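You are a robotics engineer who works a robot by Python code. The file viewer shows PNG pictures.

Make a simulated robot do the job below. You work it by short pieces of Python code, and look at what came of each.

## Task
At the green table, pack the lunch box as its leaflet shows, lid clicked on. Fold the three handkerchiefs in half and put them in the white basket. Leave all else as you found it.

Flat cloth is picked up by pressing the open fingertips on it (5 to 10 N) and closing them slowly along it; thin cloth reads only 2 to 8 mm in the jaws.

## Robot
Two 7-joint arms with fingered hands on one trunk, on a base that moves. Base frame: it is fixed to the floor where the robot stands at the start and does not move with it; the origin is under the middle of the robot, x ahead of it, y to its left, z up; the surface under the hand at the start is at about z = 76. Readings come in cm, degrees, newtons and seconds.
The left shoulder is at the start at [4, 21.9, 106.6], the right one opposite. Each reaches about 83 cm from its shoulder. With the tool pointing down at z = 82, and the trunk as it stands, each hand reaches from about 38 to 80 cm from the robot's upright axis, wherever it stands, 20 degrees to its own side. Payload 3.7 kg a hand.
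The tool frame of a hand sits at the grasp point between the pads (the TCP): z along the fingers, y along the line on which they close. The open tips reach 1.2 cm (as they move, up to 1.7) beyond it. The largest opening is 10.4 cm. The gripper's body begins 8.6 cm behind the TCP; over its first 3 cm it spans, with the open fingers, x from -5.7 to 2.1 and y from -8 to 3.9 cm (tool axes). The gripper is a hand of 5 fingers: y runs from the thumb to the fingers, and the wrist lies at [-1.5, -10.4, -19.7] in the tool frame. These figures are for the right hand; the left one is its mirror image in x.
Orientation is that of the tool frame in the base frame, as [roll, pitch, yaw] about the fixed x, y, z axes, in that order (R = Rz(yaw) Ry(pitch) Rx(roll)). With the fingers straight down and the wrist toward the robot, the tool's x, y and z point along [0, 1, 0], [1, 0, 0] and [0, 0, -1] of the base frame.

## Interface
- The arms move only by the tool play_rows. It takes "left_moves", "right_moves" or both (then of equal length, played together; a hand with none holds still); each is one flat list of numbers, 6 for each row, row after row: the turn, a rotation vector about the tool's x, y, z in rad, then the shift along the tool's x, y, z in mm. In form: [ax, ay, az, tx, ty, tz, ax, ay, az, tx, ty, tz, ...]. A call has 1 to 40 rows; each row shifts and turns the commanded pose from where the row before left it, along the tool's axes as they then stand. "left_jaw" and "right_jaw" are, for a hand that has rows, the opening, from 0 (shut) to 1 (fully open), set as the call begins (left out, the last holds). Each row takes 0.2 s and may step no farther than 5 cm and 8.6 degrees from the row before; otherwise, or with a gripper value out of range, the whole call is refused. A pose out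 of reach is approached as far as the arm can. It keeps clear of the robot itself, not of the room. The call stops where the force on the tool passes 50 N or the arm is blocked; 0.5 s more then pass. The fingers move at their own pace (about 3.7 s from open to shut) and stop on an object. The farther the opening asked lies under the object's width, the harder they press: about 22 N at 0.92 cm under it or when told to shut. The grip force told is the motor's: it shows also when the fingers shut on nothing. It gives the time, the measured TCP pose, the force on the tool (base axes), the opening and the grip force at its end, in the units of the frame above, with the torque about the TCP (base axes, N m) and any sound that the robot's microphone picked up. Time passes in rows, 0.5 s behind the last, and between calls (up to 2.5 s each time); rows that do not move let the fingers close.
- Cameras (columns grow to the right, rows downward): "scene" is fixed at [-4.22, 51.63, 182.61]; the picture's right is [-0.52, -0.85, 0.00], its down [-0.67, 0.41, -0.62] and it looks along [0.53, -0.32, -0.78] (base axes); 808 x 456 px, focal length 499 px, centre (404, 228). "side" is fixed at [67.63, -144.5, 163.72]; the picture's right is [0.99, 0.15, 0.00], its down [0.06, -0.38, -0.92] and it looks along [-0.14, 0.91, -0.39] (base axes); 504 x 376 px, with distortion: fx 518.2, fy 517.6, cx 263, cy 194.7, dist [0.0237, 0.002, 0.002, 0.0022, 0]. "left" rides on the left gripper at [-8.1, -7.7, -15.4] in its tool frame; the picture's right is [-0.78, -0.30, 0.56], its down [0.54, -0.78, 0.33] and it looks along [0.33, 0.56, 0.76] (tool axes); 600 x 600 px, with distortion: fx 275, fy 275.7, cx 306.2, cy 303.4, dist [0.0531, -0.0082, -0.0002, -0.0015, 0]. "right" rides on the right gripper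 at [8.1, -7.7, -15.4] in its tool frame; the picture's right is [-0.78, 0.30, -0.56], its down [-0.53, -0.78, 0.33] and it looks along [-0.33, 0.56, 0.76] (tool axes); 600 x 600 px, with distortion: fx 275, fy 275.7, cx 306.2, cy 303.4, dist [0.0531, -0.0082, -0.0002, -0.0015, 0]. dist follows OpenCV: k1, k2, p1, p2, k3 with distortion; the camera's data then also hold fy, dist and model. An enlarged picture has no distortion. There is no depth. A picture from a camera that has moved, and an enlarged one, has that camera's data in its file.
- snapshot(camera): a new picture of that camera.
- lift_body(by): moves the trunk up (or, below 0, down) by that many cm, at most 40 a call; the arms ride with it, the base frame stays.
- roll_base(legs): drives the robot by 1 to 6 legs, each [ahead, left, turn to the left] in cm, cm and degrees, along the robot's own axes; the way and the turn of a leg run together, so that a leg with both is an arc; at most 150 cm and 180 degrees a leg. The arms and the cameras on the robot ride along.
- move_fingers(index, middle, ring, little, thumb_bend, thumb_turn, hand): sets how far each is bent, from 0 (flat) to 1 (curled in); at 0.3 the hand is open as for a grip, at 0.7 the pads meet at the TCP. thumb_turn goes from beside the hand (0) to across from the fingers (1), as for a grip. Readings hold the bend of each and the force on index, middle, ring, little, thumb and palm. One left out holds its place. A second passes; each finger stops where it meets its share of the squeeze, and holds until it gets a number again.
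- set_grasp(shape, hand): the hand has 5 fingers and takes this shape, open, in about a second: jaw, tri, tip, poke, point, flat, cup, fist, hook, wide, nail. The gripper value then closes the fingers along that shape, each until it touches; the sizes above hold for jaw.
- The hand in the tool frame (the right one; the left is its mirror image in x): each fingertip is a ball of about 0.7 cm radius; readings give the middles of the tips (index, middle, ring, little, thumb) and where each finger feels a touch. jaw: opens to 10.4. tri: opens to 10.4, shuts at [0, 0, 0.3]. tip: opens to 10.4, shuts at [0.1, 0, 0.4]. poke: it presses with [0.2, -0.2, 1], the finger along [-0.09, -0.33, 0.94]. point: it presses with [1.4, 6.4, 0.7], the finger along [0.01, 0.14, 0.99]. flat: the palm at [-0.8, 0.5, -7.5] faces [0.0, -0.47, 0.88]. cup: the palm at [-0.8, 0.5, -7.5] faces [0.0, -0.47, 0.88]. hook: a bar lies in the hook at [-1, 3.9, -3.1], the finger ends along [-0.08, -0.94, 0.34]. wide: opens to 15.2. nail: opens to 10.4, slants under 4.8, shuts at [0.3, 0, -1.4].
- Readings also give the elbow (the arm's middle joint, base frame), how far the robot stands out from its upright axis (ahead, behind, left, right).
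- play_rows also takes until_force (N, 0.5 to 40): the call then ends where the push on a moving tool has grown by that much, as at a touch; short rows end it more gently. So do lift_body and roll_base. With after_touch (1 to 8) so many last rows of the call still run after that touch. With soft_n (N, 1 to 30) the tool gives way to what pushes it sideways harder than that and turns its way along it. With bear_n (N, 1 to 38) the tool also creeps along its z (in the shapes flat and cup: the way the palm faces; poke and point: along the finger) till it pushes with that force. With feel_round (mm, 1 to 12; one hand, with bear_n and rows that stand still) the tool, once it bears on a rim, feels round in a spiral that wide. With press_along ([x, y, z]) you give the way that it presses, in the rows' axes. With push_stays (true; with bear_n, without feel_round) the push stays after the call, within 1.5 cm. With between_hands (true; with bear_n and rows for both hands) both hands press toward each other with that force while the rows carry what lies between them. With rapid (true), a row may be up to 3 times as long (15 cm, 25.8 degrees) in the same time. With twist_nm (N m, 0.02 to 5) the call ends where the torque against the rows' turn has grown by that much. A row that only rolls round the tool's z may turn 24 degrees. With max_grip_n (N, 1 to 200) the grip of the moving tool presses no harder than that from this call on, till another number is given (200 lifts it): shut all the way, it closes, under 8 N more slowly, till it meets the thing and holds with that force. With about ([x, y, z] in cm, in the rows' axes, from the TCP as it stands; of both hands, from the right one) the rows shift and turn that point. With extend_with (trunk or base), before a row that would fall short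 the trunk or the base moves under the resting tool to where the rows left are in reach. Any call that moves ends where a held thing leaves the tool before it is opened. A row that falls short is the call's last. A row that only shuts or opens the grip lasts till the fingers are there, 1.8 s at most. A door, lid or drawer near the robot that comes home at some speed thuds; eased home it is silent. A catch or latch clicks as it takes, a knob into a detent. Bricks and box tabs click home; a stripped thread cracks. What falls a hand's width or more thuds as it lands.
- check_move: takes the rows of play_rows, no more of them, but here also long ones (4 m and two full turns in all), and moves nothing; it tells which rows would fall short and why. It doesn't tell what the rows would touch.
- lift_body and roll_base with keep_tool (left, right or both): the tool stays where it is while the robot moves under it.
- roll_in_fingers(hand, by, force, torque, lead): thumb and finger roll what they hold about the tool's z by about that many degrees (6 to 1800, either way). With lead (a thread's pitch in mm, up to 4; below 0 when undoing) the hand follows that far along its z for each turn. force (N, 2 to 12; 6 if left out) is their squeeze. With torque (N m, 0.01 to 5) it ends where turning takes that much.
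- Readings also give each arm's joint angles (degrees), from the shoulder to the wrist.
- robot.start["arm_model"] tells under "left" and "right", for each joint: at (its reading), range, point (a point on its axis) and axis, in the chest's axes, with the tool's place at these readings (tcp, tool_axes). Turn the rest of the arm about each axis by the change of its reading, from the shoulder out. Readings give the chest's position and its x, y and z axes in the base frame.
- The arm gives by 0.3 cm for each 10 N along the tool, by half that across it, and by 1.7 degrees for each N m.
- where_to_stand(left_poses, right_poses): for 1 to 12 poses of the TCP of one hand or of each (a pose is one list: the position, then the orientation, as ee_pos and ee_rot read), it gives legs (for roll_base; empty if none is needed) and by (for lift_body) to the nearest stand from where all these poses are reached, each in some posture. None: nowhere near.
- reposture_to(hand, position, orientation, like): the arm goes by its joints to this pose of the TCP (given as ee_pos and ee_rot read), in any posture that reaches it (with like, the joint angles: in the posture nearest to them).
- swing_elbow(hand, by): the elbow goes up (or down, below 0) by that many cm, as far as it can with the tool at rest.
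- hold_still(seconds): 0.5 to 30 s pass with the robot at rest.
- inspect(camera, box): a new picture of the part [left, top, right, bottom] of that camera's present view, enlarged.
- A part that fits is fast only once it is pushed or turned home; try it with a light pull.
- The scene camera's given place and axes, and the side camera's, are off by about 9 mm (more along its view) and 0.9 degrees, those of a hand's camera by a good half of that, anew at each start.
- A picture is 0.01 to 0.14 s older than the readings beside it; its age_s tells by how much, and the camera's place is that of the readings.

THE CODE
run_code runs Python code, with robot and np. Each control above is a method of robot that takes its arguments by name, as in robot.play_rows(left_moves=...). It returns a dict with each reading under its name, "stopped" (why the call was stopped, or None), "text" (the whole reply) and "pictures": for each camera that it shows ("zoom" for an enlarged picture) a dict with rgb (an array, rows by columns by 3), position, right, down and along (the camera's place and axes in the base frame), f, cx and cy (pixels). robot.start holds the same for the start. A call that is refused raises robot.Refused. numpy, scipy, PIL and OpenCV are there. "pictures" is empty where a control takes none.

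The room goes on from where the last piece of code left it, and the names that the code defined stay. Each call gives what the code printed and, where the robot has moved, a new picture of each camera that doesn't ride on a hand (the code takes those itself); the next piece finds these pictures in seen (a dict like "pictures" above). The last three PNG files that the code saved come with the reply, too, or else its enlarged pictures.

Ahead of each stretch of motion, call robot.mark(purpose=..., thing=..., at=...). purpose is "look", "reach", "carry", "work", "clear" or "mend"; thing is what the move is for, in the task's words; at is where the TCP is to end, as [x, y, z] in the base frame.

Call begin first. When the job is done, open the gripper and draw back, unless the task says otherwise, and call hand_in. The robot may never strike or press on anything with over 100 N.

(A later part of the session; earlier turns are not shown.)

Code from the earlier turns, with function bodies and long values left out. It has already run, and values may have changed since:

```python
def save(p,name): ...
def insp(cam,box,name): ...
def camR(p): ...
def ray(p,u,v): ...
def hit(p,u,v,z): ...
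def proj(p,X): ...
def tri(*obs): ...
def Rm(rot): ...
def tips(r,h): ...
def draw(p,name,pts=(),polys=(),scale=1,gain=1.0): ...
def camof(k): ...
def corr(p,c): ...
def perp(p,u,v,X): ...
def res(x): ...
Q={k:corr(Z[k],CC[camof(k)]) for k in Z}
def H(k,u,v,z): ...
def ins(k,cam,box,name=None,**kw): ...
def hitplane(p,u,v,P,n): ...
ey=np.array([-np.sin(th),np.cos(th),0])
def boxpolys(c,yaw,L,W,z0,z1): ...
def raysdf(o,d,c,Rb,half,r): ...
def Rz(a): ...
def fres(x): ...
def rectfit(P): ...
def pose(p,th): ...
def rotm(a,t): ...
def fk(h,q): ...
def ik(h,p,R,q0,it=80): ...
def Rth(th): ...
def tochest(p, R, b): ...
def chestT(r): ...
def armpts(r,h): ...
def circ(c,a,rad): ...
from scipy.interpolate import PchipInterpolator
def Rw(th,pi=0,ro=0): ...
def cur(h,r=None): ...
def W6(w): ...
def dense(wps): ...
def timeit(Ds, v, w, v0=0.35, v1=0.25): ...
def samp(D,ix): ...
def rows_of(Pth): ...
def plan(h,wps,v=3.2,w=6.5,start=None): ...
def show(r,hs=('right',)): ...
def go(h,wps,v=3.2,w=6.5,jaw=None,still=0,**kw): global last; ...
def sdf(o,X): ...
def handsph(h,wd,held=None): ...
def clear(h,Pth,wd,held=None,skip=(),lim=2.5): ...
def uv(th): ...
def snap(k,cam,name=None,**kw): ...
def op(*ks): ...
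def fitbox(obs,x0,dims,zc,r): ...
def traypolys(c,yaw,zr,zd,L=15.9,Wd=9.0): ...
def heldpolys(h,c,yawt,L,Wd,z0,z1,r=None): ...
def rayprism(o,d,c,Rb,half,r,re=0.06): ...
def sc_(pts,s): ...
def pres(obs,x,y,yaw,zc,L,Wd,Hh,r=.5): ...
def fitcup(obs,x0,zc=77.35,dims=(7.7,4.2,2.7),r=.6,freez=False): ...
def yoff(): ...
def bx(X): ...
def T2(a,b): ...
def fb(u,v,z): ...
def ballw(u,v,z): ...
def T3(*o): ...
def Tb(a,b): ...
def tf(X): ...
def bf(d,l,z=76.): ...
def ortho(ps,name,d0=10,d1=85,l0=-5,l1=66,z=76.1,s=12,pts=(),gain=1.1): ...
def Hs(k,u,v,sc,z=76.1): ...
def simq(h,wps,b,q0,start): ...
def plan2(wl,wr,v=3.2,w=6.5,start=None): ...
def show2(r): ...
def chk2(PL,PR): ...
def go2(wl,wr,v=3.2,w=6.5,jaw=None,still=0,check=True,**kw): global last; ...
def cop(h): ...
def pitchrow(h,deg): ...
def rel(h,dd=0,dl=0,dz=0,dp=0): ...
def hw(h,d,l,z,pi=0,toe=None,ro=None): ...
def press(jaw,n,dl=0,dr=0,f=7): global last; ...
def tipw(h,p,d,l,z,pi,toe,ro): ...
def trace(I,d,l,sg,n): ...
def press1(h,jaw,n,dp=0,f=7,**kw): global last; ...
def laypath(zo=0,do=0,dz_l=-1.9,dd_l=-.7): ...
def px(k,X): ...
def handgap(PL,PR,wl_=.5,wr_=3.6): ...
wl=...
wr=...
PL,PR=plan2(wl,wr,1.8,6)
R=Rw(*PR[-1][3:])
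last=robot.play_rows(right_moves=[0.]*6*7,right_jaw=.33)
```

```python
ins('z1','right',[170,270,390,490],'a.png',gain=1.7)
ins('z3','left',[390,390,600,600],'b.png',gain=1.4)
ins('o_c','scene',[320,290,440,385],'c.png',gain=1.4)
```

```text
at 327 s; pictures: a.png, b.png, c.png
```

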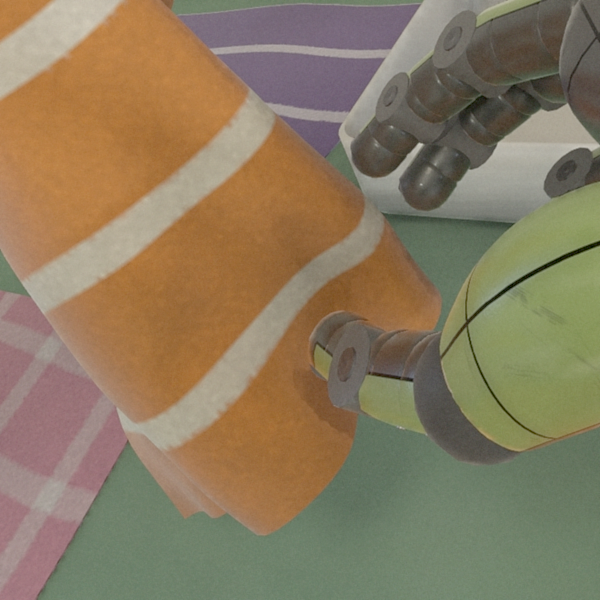

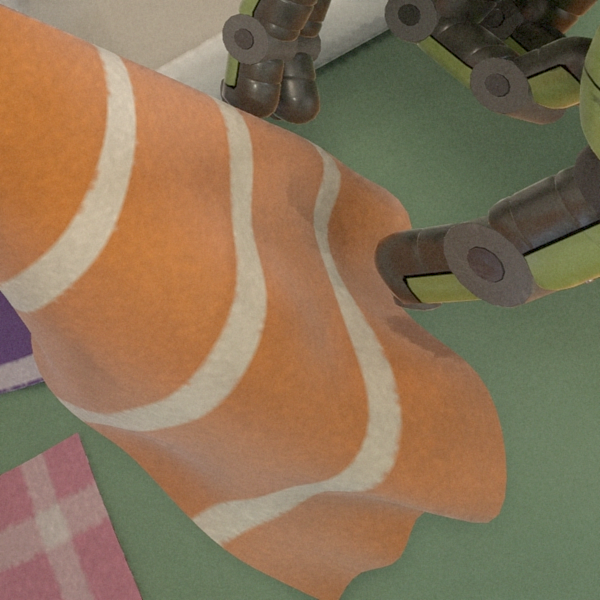

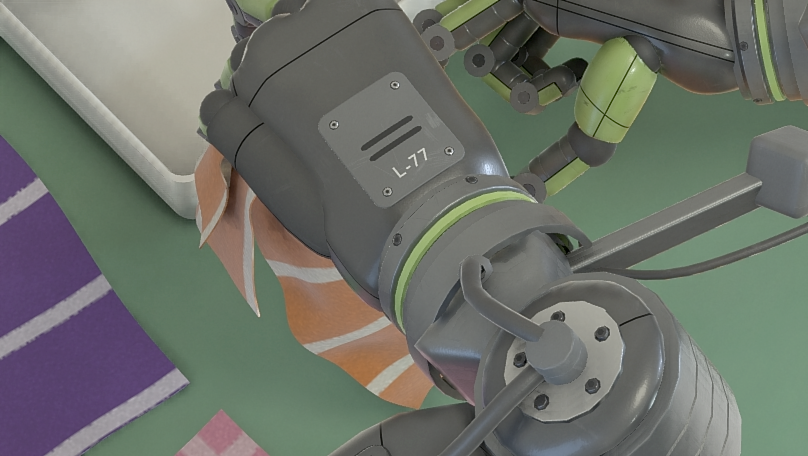

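```python
def dens(P,n=200):
    P=np.array(P,float); s=np.r_[0,np.cumsum(np.linalg.norm(np.diff(P,axis=0),axis=1))]; return PchipInterpolator(s,P,axis=0)(np.linspace(0,s[-1],n))
def stereo(pa,A,pb,B,step=12):
    A,B=dens(A),dens(B); out=[]; last_j=0
    for i in range(0,200,step):
        r=[tri((pa,*A[i]),(pb,*b)) for b in B]; e=np.array([x[1].sum() for x in r])
        c=[j for j in range(200) if e[j]<=e[max(j-1,0)] and e[j]<=e[min(j+1,199)] and e[j]<.35]
        out.append((A[i].round(),[(j,tf(r[j][0]).round(1).tolist(),round(float(e[j]),2)) for j in c]))
    for o in out: print(o)
s1R=[(372,205),(370,235),(335,260),(300,292),(265,338),(225,385),(180,425),(155,435),(122,418)]
s1L=[(315,147),(331,175),(322,230),(340,285),(372,345),(386,410),(372,465),(330,486),(270,505),(203,533)]
stereo(Q['z1'],s1R,Q['z3'],s1L)
for nm,o in dict(thumb=[(Q['z1'],337,343),(Q['z3'],410,265)],idx=[(Q['z1'],378,152),(Q['z3'],252,92)],mid=[(Q['z1'],428,183),(Q['z3'],295,100)],bot=[(Q['z1'],265,534),(Q['z3'],493,520)],cre=[(Q['z1'],441,300),(Q['z3'],409,215)],cor=[(Q['z1'],186,518),(Q['z3'],338,599)]).items():
    X,e=tri(*o); print(nm,tf(X),e)
print([tf(p) for p in np.array(tips(last,'right'))[[0,1,4]]])
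```

```text
(array([372., 205.]), [(0, [46.7, 18.9, 86.8], 0.33)])
(array([371., 228.]), [(3, [46.6, 18.9, 86.4], 0.02)])
(array([363., 244.]), [(11, [46.1, 19.0, 86.3], 0.02)])
(array([341., 256.]), [(19, [45.7, 19.4, 86.4], 0.0)])
(array([324., 269.]), [(28, [45.4, 19.8, 86.1], 0.02)])
(array([307., 284.]), [(36, [45.1, 20.2, 85.9], 0.02)])
(array([293., 301.]), [(45, [44.6, 20.4, 85.9], 0.0)])
(array([280., 318.]), [(54, [44.1, 20.5, 85.8], 0.0)])
(array([267., 336.]), [(63, [43.6, 20.6, 85.8], 0.02)])
(array([253., 353.]), [(73, [43.1, 20.6, 85.8], 0.01)])
(array([239., 370.]), [(82, [42.6, 20.7, 85.8], 0.01)])
(array([224., 386.]), [(91, [42.2, 20.9, 85.8], 0.02)])
(array([208., 402.]), [(101, [41.8, 21.1, 85.7], 0.01)])
(array([192., 417.]), [(110, [41.5, 21.4, 85.6], 0.02)])
(array([174., 429.]), [(119, [41.2, 21.8, 85.5], 0.01), (195, [43.8, 27.7, 79.1], 0.11)])
(array([153., 435.]), [(128, [40.9, 22.2, 85.5], 0.01), (154, [41.7, 23.9, 83.7], 0.0)])
(array([133., 428.]), [(126, [40.6, 22.0, 86.3], 0.01), (161, [41.5, 24.3, 84.0], 0.0)])
thumb [43.87 18.9  85.55] [0. 0.]
idx [48.54 19.34 87.14] [0. 0.]
mid [48.82 18.45 85.77] [0.07 0.07]
bot [40.91 20.91 81.76] [0.07 0.07]
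cre [46.36 17.91 83.67] [0.37 0.37]
cor [41.55 25.35 79.13] [0.01 0.01]
[array([48.93, 19.68, 86.88]), array([49.34, 18.73, 85.35]), array([44.16, 19.14, 85.07])]
at 327 s; pictures: none, as the robot has not moved
```

```python
robot.mark(purpose='mend',thing='orange handkerchief',at=bf(45.8,20.3,85.4).tolist())
go('right',[rel('right',dd=.8,dl=1.15,dz=-.35)],.6,2)
go('right',[rel('right',dd=-1.6,dl=.3)],.25,2,jaw=0,still=5)
ins('z1','right',[170,270,390,490],'a.png',gain=1.7)
ins('z3','left',[390,390,600,600],'b.png',gain=1.4)
```

```text
t 328.8 stopped None
right [41.69 30.29 85.39 13.07 13.98 59.91] F [0.0, 0.3, 0.3] M [-0.07, 0.01, -0.01] w 3.38 g 0.1 ff [0.0, 0.1, 0.1, 0.0, 0.0, 0.0] 
  q [34.3, 52.8, -49.9, 113.2, 51.8, -18.0, 67.2] el [17.91, -14.52, 90.42] chest [-8.51, 26.78, 106.45] 
  tips [[0.89, 2.49, 0.42], [-0.96, 2.51, 0.4], [-2.43, -0.71, -5.49], [-3.58, -0.81, -6.15], [0.09, -2.58, 0.26]]
["right joints allow a turn about the tool's z of: [140.0, -10.0]"]
t 332.0 stopped None
right [40.08 30.19 85.33 13.07 13.98 59.91] F [0.3, 0.6, 0.9] M [-0.05, 0.02, 0.03] w 0.0 g 22.0 ff [0.0, 0.0, 0.1, 0.0, 0.1, 0.0] 
  q [30.1, 53.0, -46.7, 116.5, 47.8, -19.5, 69.7] el [16.7, -14.92, 89.7] chest [-8.52, 26.77, 106.45] 
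  tips [[0.84, 0.16, 0.39], [-0.95, 0.32, 0.53], [-2.54, -0.43, -6.52], [-3.72, -0.6, -6.92], [-0.05, -0.77, 0.3]]
["right joints allow a turn about the tool's z of: [140.0, -360.0]"]
at 332 s; pictures: scene, side, a.png, b.png
```

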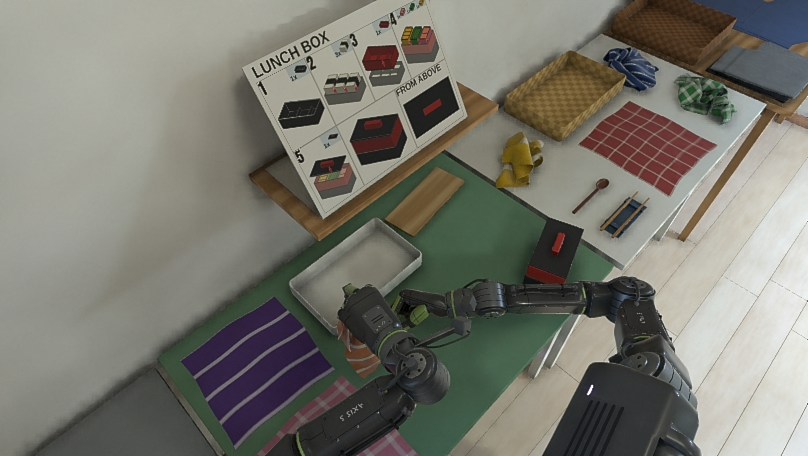

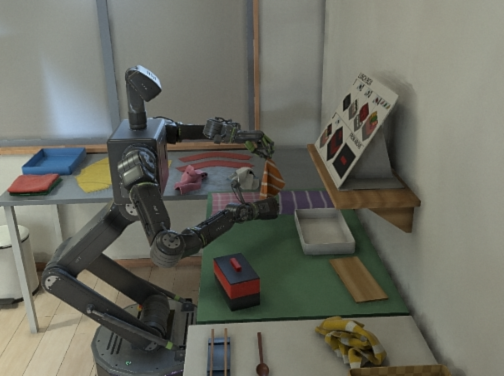

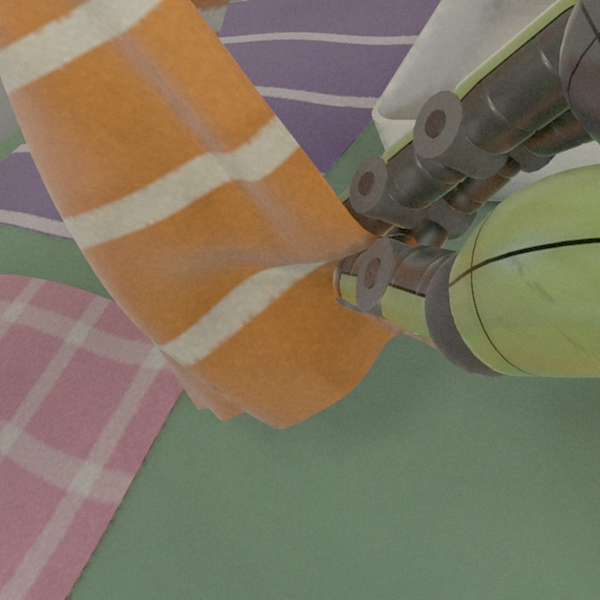

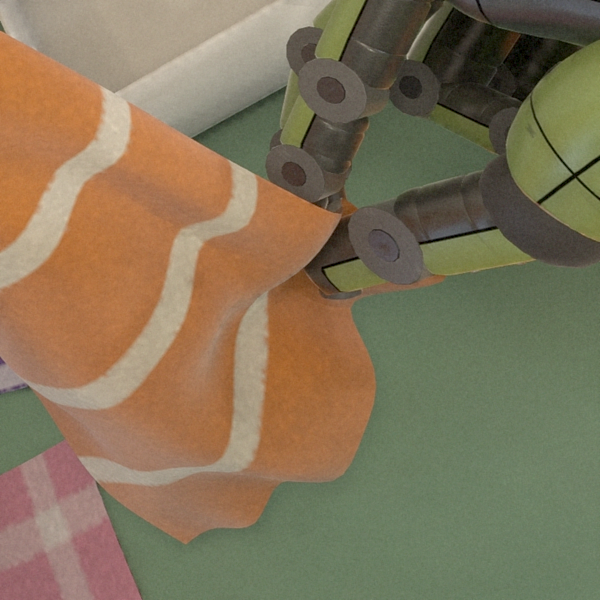

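```python
robot.mark(purpose='carry',thing='orange handkerchief',at=bf(51,3.2,94.3).tolist())
wl=[hw('left',46.3,25.2,101.2,35,8,0),hw('left',47.8,23.3,98,35,8,1),hw('left',51,21.1,93.9,35,7,2)]
wr=[hw('right',46.3,14.5,87.2,18,2,46),hw('right',48,7.6,90,26,5,24),hw('right',51.2,3.2,94.4,35,7,2)]
PL,PR=plan2(wl,wr,1.7,6); handgap(PL,PR,.5,.5); print(np.linalg.norm(PL[:,:3]-PR[:,:3],axis=1).round(1))
go2(wl,wr,1.7,6,still=1)
ins('o_s','side',[255,185,335,245],'a.png',gain=1.5); snap('o_r','right','b.png',gain=1.6); snap('o_l','left','c.png',gain=1.3); ins('o_c','scene',[300,220,460,360])
```

```text
hand gap (1.65, 15, 12, 12)
[17.8 17.8 17.7 17.6 17.6 17.6 17.6 17.7 17.7 17.6 17.6 17.6 17.6 17.7 17.8 17.9]
t 336.2 stopped None []
left [50.96 21.05 93.95] [-7.08 34.98 -1.95] F [0.2, 0.1, 0.0] w 0.37 g 22.4 ff [0.0, 0.1, 0.1, 0.0, 0.0, 0.0] el [32. 55. 99.] q [ 75.  12. -79. 110.   7. -90.  79.] 
   tips [[-0.09, 0.81, 0.49], [0.86, 1.25, 0.08], [0.36, -0.33, 0.04]]
right [51.14  3.18 94.46] [ 6.99 35.08  2.44] F [-0.5, 0.4, -0.5] w 0.0 g 21.8 ff [0.0, 0.0, 0.0, 0.1, 0.1, 0.1] el [ 12. -23.  98.] q [ 47.  68. -44. 127.  26. -52.  59.] 
   tips [[0.84, 0.16, 0.39], [-0.8, 0.15, 0.43], [-0.1, -0.75, 0.41]]
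at 337 s; pictures: scene, side, a.png, b.png, c.png
```

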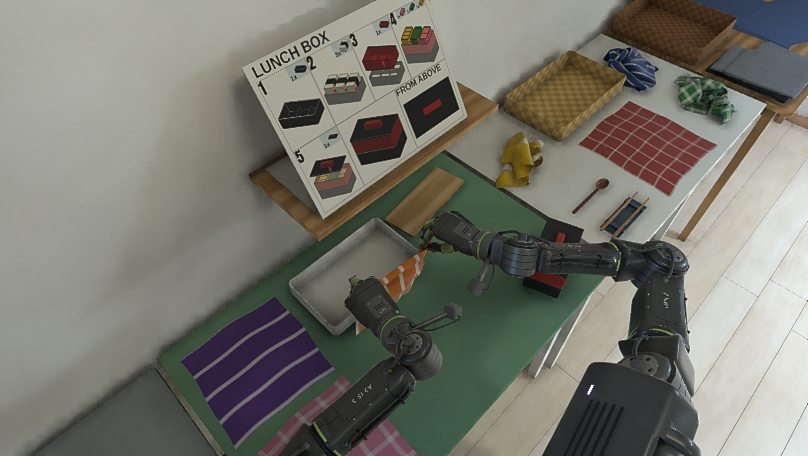

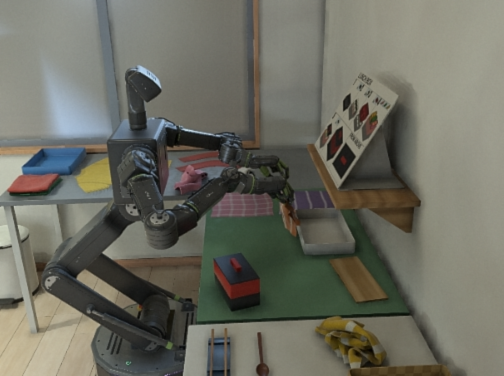

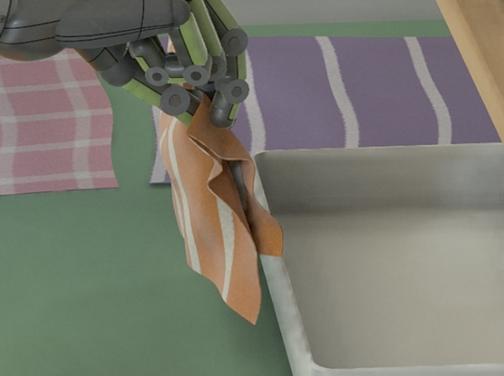

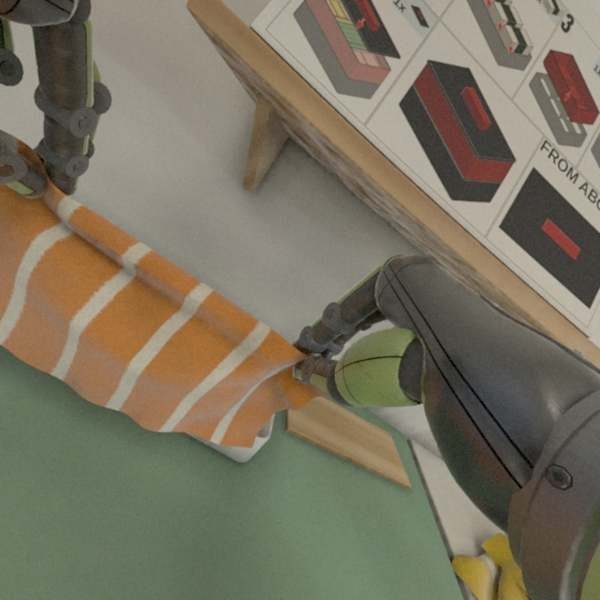

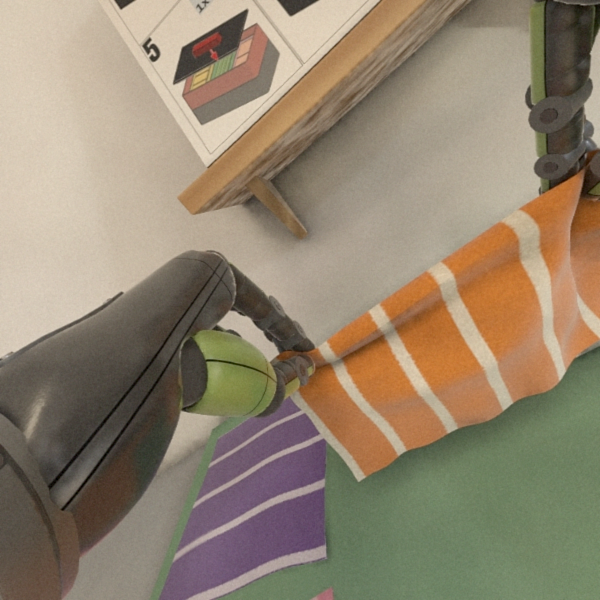

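```python
ins('z2','side',[272,196,312,242],'a.png',gain=1.6)
ins('z1','right',[190,330,340,480],'b.png',gain=1.8)
draw(Q['o_c'],'c.png',gain=1.2)
```

```text
at 337 s; pictures: a.png, b.png, c.png
```

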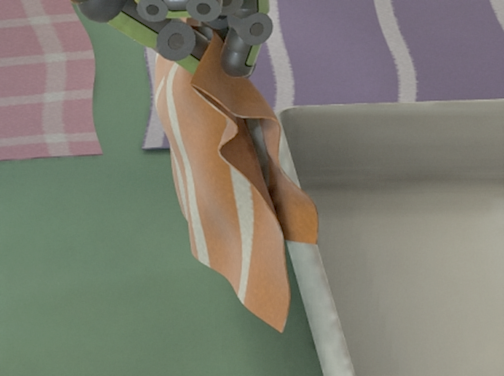

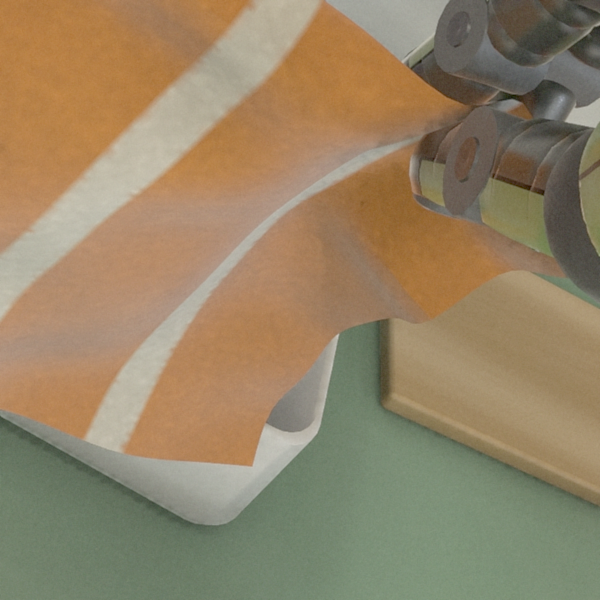

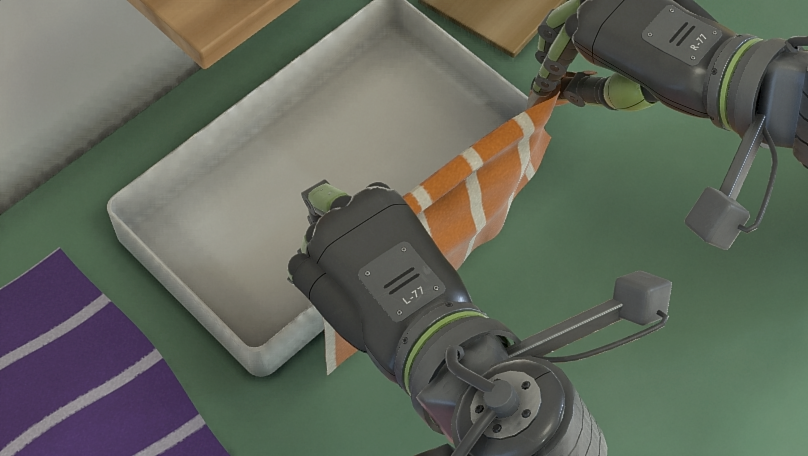

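```python
for nm,o in dict(NR=[(Q['z1'],252,465),(Q['z2'],282,332),(Q['o_c'],530,181)],NR2=[(Q['z1'],252,465),(Q['z2'],282,332)],s1=[(Q['z1'],104,448),(Q['z2'],241,299)],NL=[(Q['o_l'],360,482),(Q['o_c'],328,375)],cre=[(Q['z1'],575,280),(Q['z2'],192,84)]).items():
    X,e=tri(*o); print(nm,tf(X),e)
o,dv=ray(Q['z2'],318,242)
for l in(-1,0,1,2): t=(l-o@ey)/(dv@ey); print('FR',tf(o+t*dv))
```

```text
NR [53.54  2.02 81.43] [1.65 0.28 1.77]
NR2 [53.73  0.65 82.28] [0.12 0.12]
s1 [52.38  3.99 82.15] [0.1 0.1]
NL [51.38 24.55 81.53] [0.03 0.03]
cre [49.78  0.6  93.65] [0.03 0.03]
FR [54.82 -1.   87.11]
FR [54.96  0.   86.62]
FR [55.1   1.   86.12]
FR [55.24  2.   85.63]
at 337 s; pictures: none, as the robot has not moved
```

```python
wl=[hw('left',57,21.0,93.7,37,7,2),hw('left',64,20.95,91.2,35,7,2),hw('left',71.1,20.95,89.7,28,7,2)]
wr=[hw('right',56.6,3.15,94.0,37,7,2),hw('right',63.2,3.1,91.3,35,7,2),hw('right',69.9,3.1,89.7,28,7,2)]
PL,PR=plan2(wl,wr,1.7,4); clear('right',PR,.5,skip=('table',),lim=4); clear('left',PL,.5,skip=('table',),lim=4); print(np.linalg.norm(PL[:,:3]-PR[:,:3],axis=1).round(1))
robot.mark(purpose='carry',thing='orange handkerchief',at=[float(x) for x in wr[-1][:3]])
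go2(wl,wr,1.7,4,still=1)
ins('z2','side',[305,200,365,250],'a.png',gain=1.6); snap('o_r','right','b.png',gain=1.6); snap('o_l','left','c.png',gain=1.3); ins('o_c','scene',[280,200,440,345])
```

```text
14 rows {'shelf': (2.89, 'sph9', 'row9.8')}
14 rows {'shelf': (2.8, 'sph9', 'row9.0')}
[17.9 17.9 17.9 17.9 17.9 17.9 17.9 17.9 17.9 17.9 17.9 17.9 17.9 17.9 17.9]
t 340.0 stopped None []
left [71.08 20.92 89.78] [-7.04 28.08 -2.04] F [0.4, 0.0, 0.1] w 0.37 g 22.0 ff [0.0, 0.0, 0.0, 0.1, 0.2, 0.0] el [ 33.  47. 102.] q [ 81.  -1. -81.  51.  23. -49.  66.] 
   tips [[-0.09, 0.81, 0.49], [0.86, 1.25, 0.08], [0.36, -0.33, 0.04]]
right [69.8   3.1  89.77] [ 7.04 28.08  2.04] F [-0.2, 0.1, -0.4] w 0.0 g 22.3 ff [0.0, 0.1, 0.1, 0.0, 0.0, 0.0] el [ 25. -13.  97.] q [ 66.  40. -57.  76.  41. -41.  31.] 
   tips [[0.84, 0.16, 0.39], [-0.71, 0.33, 0.49], [-0.02, -0.7, 0.41]]
at 341 s; pictures: scene, side, a.png, b.png, c.png
```

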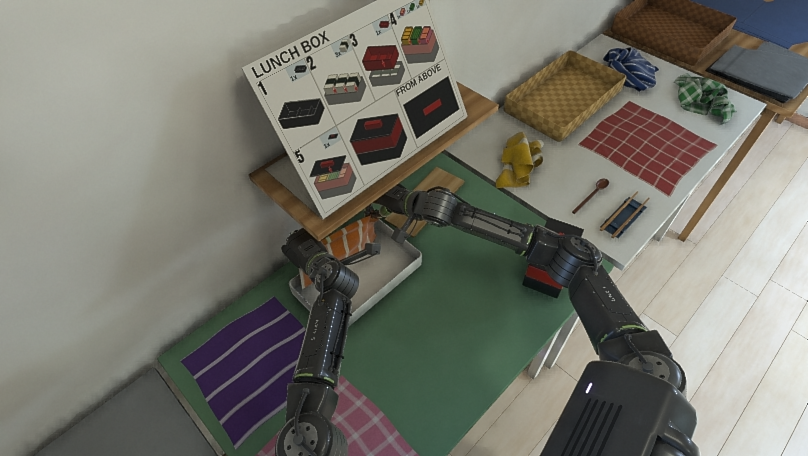

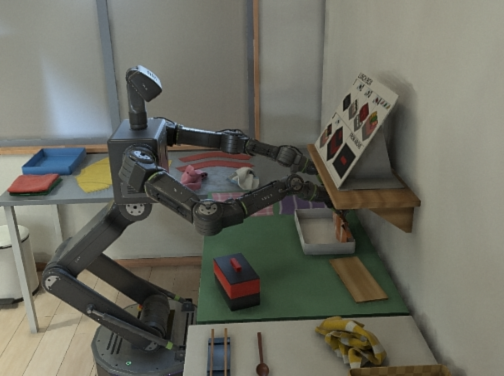

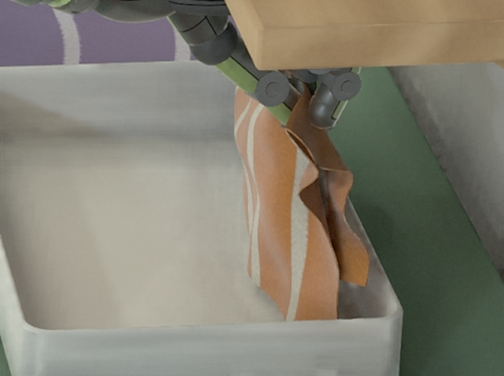

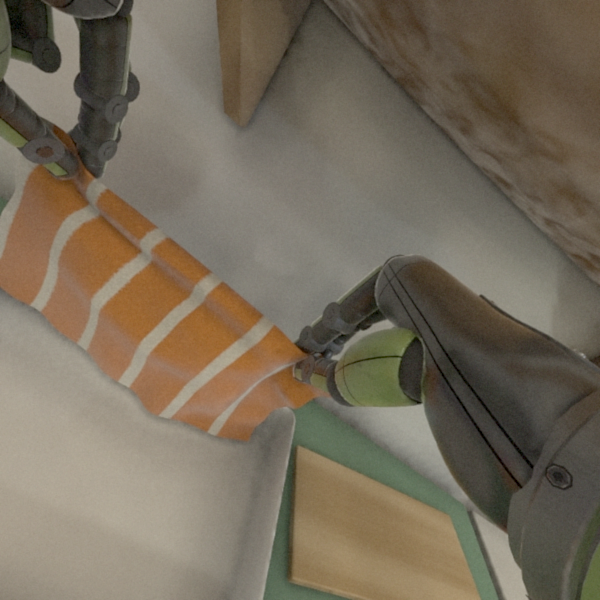

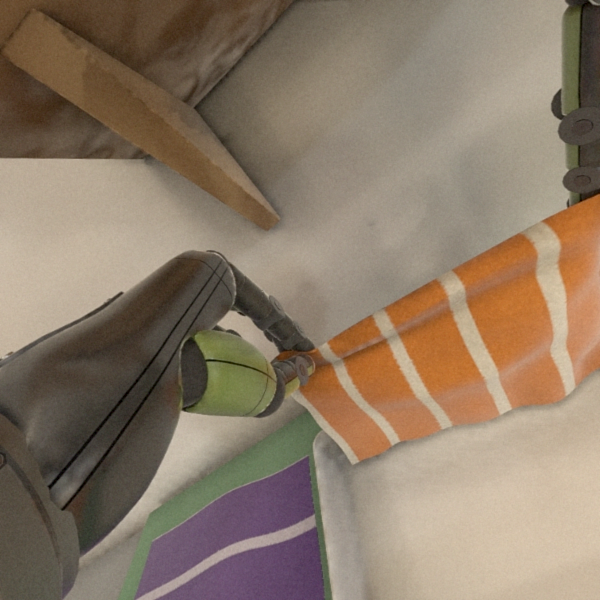

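```python
L=[(71.0,20.95,89.0,27),(69.8,20.95,87.5,26),(69.3,20.95,86.0,25),(65.2,21.0,82.8,22)]
R=[(69.7,3.1,88.9,27),(68.5,3.1,87.4,26),(68.1,3.1,85.6,25),(64.2,3.1,82.6,22)]
wl=[hw('left',*x,7,2) for x in L]; wr=[hw('right',*x,7,2) for x in R]
robot.mark(purpose='carry',thing='orange handkerchief',at=bf(61.3,3.1,79.7).tolist())
go2(wl,wr,.9,4)
ins('z2','side',[300,205,360,250],'a.png',gain=1.6); snap('o_r','right','b.png',gain=1.6); snap('o_l','left','c.png',gain=1.3)
```

```text
t 344.0 stopped None []
left [65.19 20.93 82.9 ] [-6.88 22.19 -2.16] F [0.0, 0.4, 0.2] w 0.37 g 22.1 ff [0.0, 0.0, 0.1, 0.0, 0.0, 0.0] el [32. 50. 98.] q [ 75.   4. -84.  65.  20. -57.  72.] 
   tips [[-0.09, 0.81, 0.49], [0.86, 1.25, 0.08], [0.36, -0.33, 0.04]]
right [64.22  3.08 82.69] [ 6.75 21.98  2.26] F [0.3, 0.3, -0.2] w 0.0 g 21.7 ff [0.0, 0.0, 0.0, 0.0, 0.1, 0.1] el [ 22. -15.  95.] q [ 58.  46. -58.  87.  37. -44.  39.] 
   tips [[0.84, 0.16, 0.39], [-0.71, 0.33, 0.49], [-0.02, -0.7, 0.41]]
at 344 s; pictures: scene, side, a.png, b.png, c.png
```

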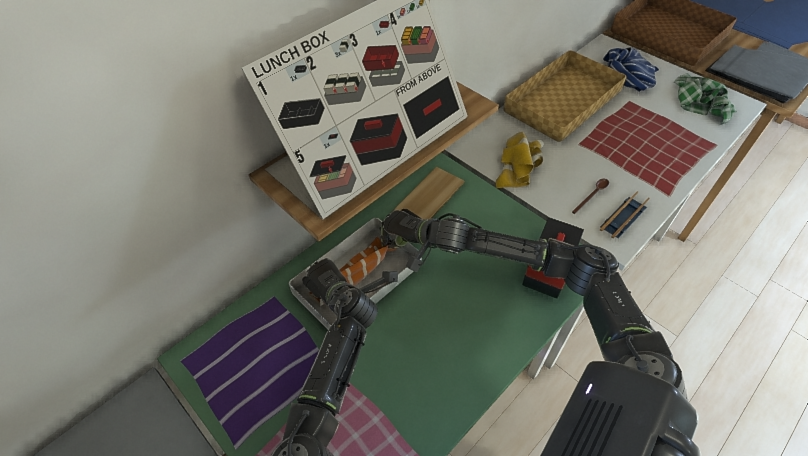

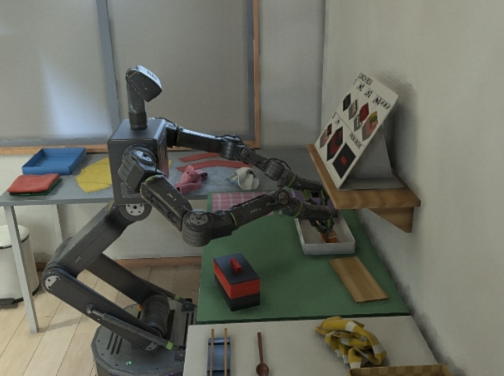

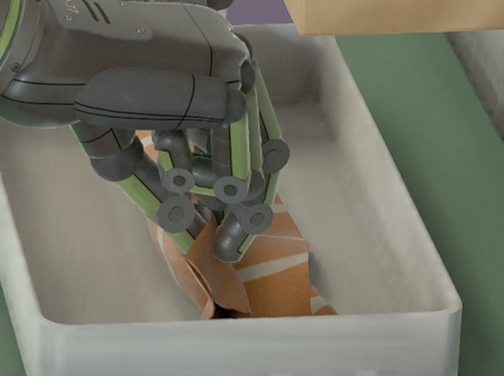

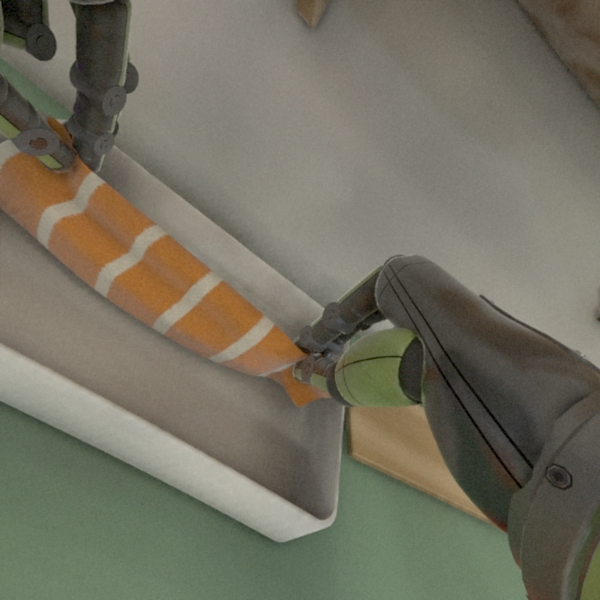

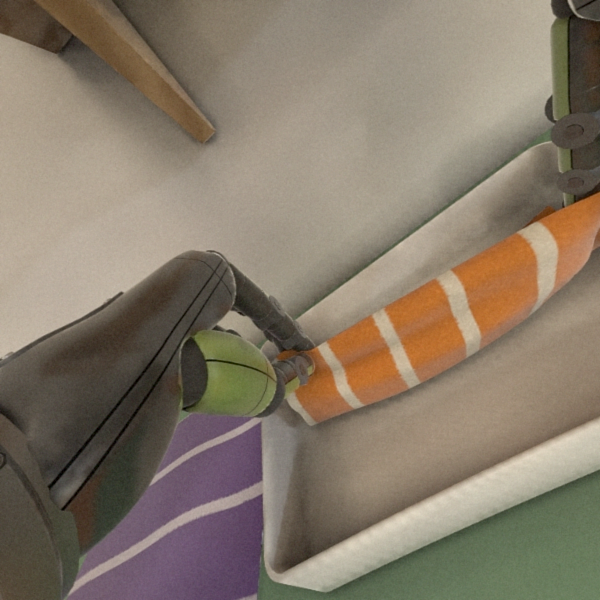

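```python
L=[(62.9,21.0,80.6,17),(61.6,21.0,79.3,12)]; R=[(62.4,3.1,80.7,17),(61.3,3.1,79.6,12)]
wl=[hw('left',*x,7,2) for x in L]; wr=[hw('right',*x,7,2) for x in R]
go2(wl,wr,.9,3,still=1)
ins('z2','side',[292,208,352,253],'a.png',gain=1.6); snap('o_r','right','b.png',gain=1.6); snap('o_l','left','c.png',gain=1.3)
```

```text
t 346.0 stopped None []
left [61.59 20.97 79.31] [-6.88 11.89 -2.04] F [0.2, 0.3, 0.2] w 0.37 g 21.9 ff [0.1, 0.0, 0.1, 0.1, 0.0, 0.1] el [32. 50. 98.] q [ 74.   4. -84.  67.  30. -62.  68.] 
   tips [[-0.09, 0.81, 0.49], [0.86, 1.25, 0.08], [0.36, -0.33, 0.04]]
right [61.33  3.11 79.79] [ 7.09 12.29  1.94] F [0.2, 0.2, 0.0] w 0.0 g 22.0 ff [0.0, 0.1, 0.0, 0.0, 0.0, 0.0] el [ 22. -16.  95.] q [ 59.  46. -60.  87.  44. -51.  36.] 
   tips [[0.84, 0.16, 0.39], [-0.71, 0.33, 0.49], [-0.02, -0.7, 0.41]]
at 346 s; pictures: scene, side, a.png, b.png, c.png
```

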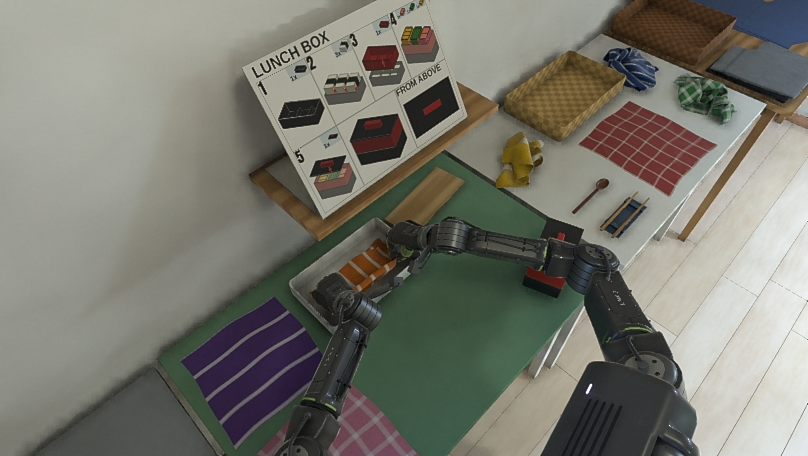

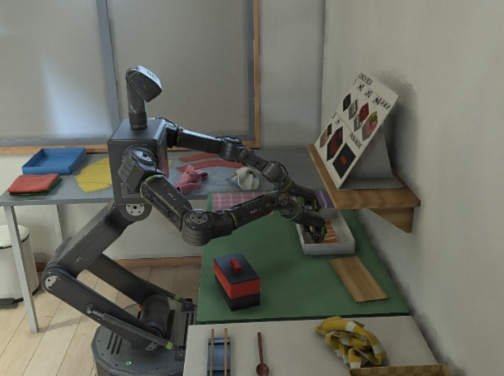

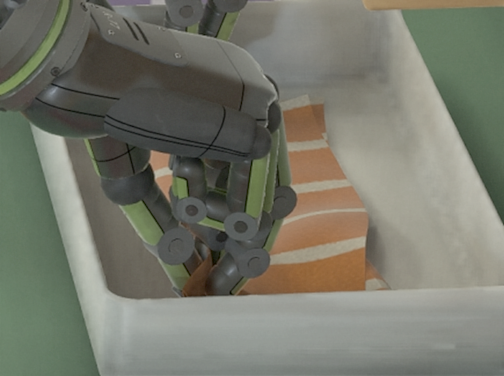

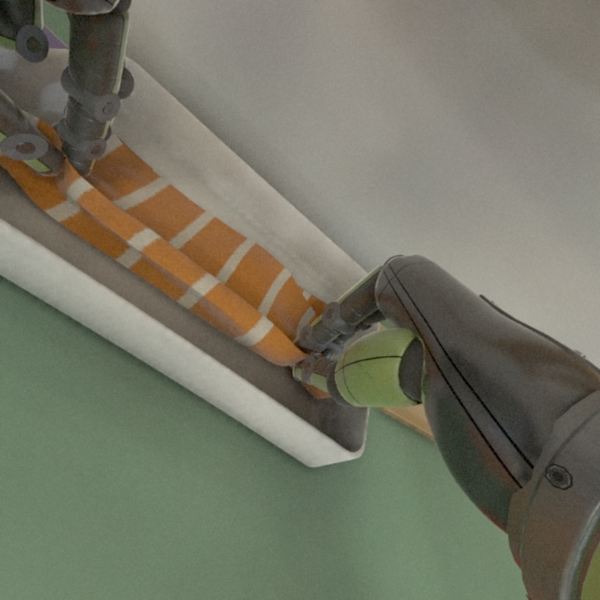

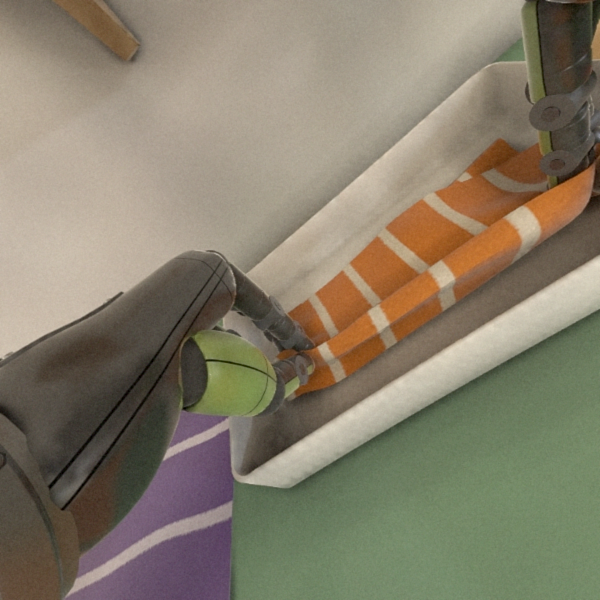

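```python
wl=[hw('left',60.7,21.0,78.15,0,7,2)]; wr=[hw('right',60.6,3.1,78.6,0,7,2)]
go2(wl,wr,.6,3,until_force=3)
robot.mark(purpose='clear',thing='orange handkerchief',at=bf(54,3.1,88).tolist())
go2([rel('left',dz=.35,dp=-2)],[rel('right',dz=.35,dp=-2)],.2,1,jaw=.12,still=2)
ins('z2','side',[292,208,352,253],'a.png',gain=1.6); snap('o_r','right','b.png',gain=1.6); snap('o_l','left','c.png',gain=1.3)
```

```text
t 348.2 stopped None []
left [60.72 20.9  78.26] [-6.9 -0.  -2. ] F [0.8, -0.1, 1.0] w 0.37 g 22.0 ff [0.0, 0.0, 0.0, 0.0, 0.1, 0.0] el [32. 48. 99.] q [ 75.  -1. -80.  57.  44. -65.  56.] 
   tips [[-0.05, 0.87, 0.53], [0.86, 1.16, 0.25], [0.24, -0.11, 0.2]]
right [60.53  3.08 78.71] [7.09 0.2  1.9 ] F [0.9, 0.3, 1.1] w 0.0 g 21.9 ff [0.0, 0.0, 0.0, 0.0, 0.0, 0.0] el [ 24. -14.  96.] q [ 64.  42. -62.  79.  54. -61.  28.] 
   tips [[0.85, 0.29, 0.45], [-0.71, 0.33, 0.49], [-0.02, -0.7, 0.41]]
t 349.6 stopped None []
left [60.73 20.95 78.57] [-6.87 -1.9  -2.1 ] F [-0.1, 0.4, 0.1] w 1.21 g 0.1 ff [0.0, 0.0, 0.0, 0.1, 0.0, 0.0] el [32. 47. 99.] q [ 76.  -2. -80.  54.  46. -66.  54.] 
   tips [[-0.9, 1.32, 0.49], [0.89, 1.33, 0.36], [0.01, -1.48, 0.32]]
right [60.6   3.02 79.03] [ 6.96 -1.8   1.9 ] F [0.2, 0.2, -0.4] w 1.27 g 0.1 ff [0.0, 0.0, 0.0, 0.0, 0.0, 0.1] el [ 25. -13.  97.] q [ 65.  41. -62.  77.  56. -64.  26.] 
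   tips [[0.9, 1.45, 0.4], [-0.89, 1.26, 0.39], [0.03, -1.54, 0.29]]
at 350 s; pictures: scene, side, a.png, b.png, c.png
```

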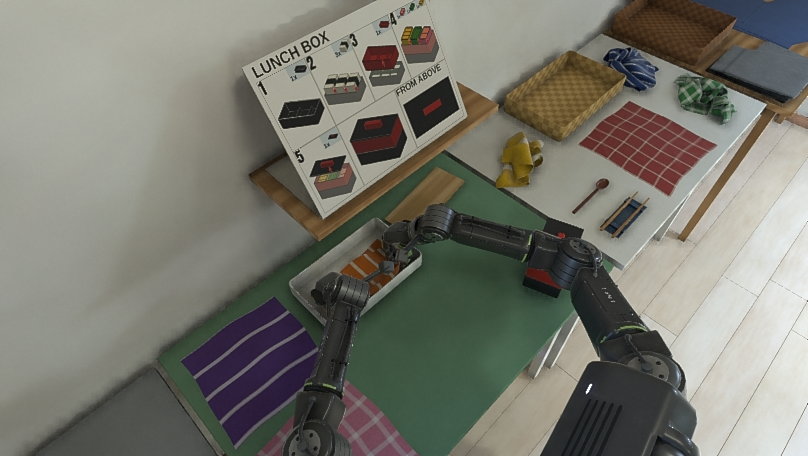

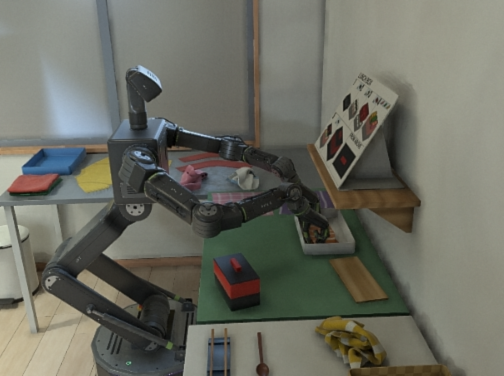

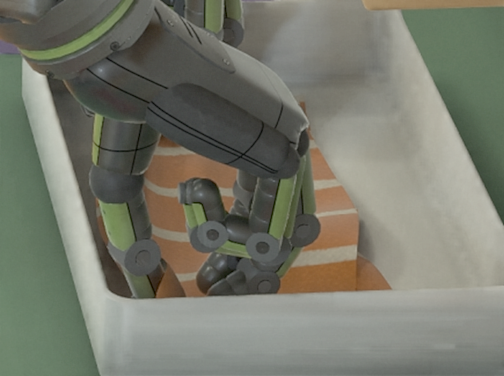

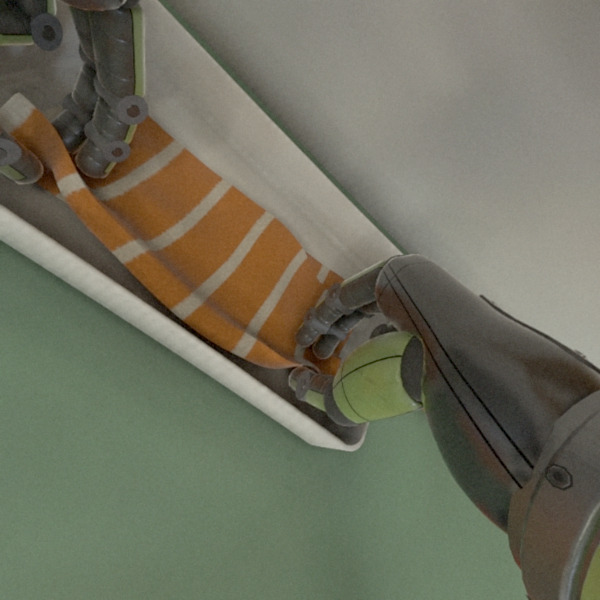

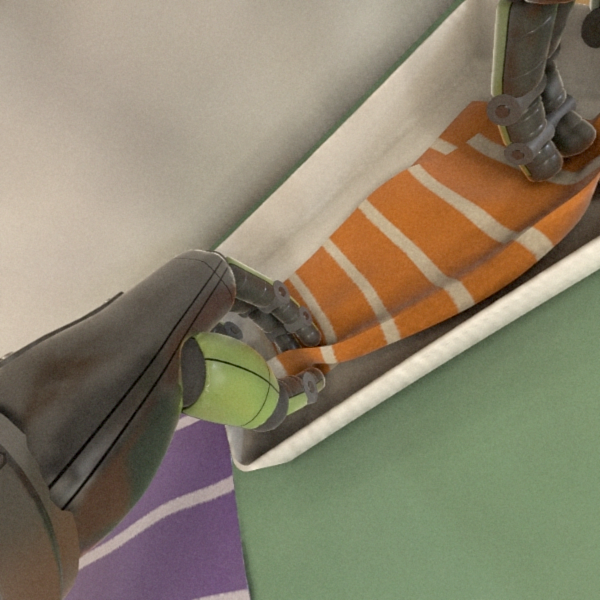

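```python
wl=[hw('left',59.8,20.95,81.3,-2,7,2),hw('left',58.3,21.2,84.3,2,7,2),hw('left',52,28,88.5,8,7,2),hw('left',45,40,90,10,7,2)]
wr=[hw('right',59.7,3.0,81.7,-2,7,2),hw('right',58.2,3.2,84.6,2,7,2),hw('right',52,9,88.5,8,7,2),hw('right',45,20.5,90,10,7,2)]
PL,PR=plan2(wl,wr,2.6,5); clear('right',PR,1.3,skip=('table','basket'),lim=5); clear('left',PL,1.3,skip=('table','basket'),lim=5); t=chk2(PL,PR); print(t)
print(np.array([tf(p[:3]) for p in PR]).round(1)[:7])
```

```text
14 rows {}
14 rows {}
every row is in reach
[[60.6  3.1 78.9]
 [60.2  3.  80.2]
 [59.5  3.  82.2]
 [58.4  3.2 84.4]
 [56.8  3.9 85.9]
 [55.3  5.3 87. ]
 [53.8  6.8 87.8]]
at 350 s; pictures: scene, side
```

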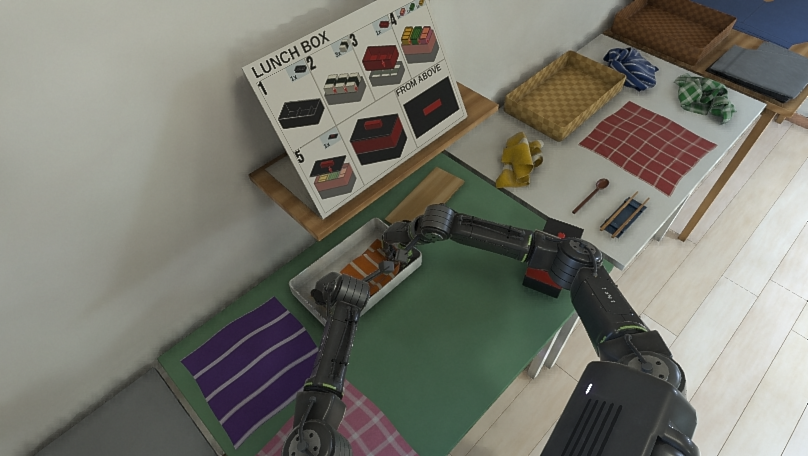

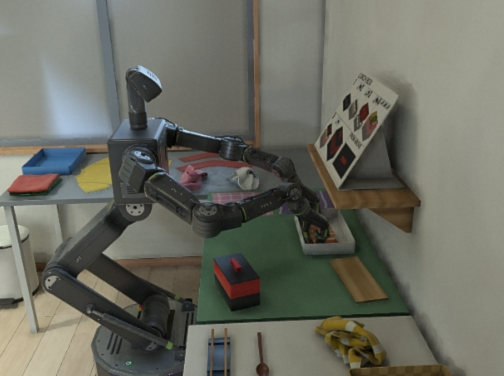

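```python
robot.mark(purpose='clear',thing='orange handkerchief',at=[float(x) for x in wr[2][:3]])
go2(wl[:3],wr[:3],2.2,5)
snap('o_r','right'); snap('o_l','left','c.png',gain=1.3); ins('o_c','scene',[280,210,440,345]); ins('z2','side',[292,203,358,253],'b.png',gain=1.6)
ortho([Q['o_c']],'a.png',52,78,-5,31,76.8,22,gain=1.2)
```

```text
t 352.1 stopped None []
left [51.94 28.03 88.51] [-6.71  7.89 -2.12] F [0.3, 0.4, 0.1] w 1.21 g 0.0 ff [0.0, 0.1, 0.0, 0.0, 0.1, 0.0] el [ 31.  60. 102.] q [ 81.  22. -79. 102.  41. -83.  72.] 
   tips [[-0.9, 1.32, 0.49], [0.89, 1.33, 0.36], [0.01, -1.48, 0.32]]
right [51.93  8.95 88.53] [6.93 7.7  2.02] F [0.3, -0.3, -0.2] w 1.27 g 0.0 ff [0.1, 0.0, 0.0, 0.0, 0.1, 0.0] el [ 22. -17.  99.] q [ 66.  50. -59. 112.  48. -75.  49.] 
   tips [[0.9, 1.45, 0.4], [-0.89, 1.26, 0.39], [0.03, -1.54, 0.29]]
at 352 s; pictures: scene, side, c.png, b.png, a.png
```

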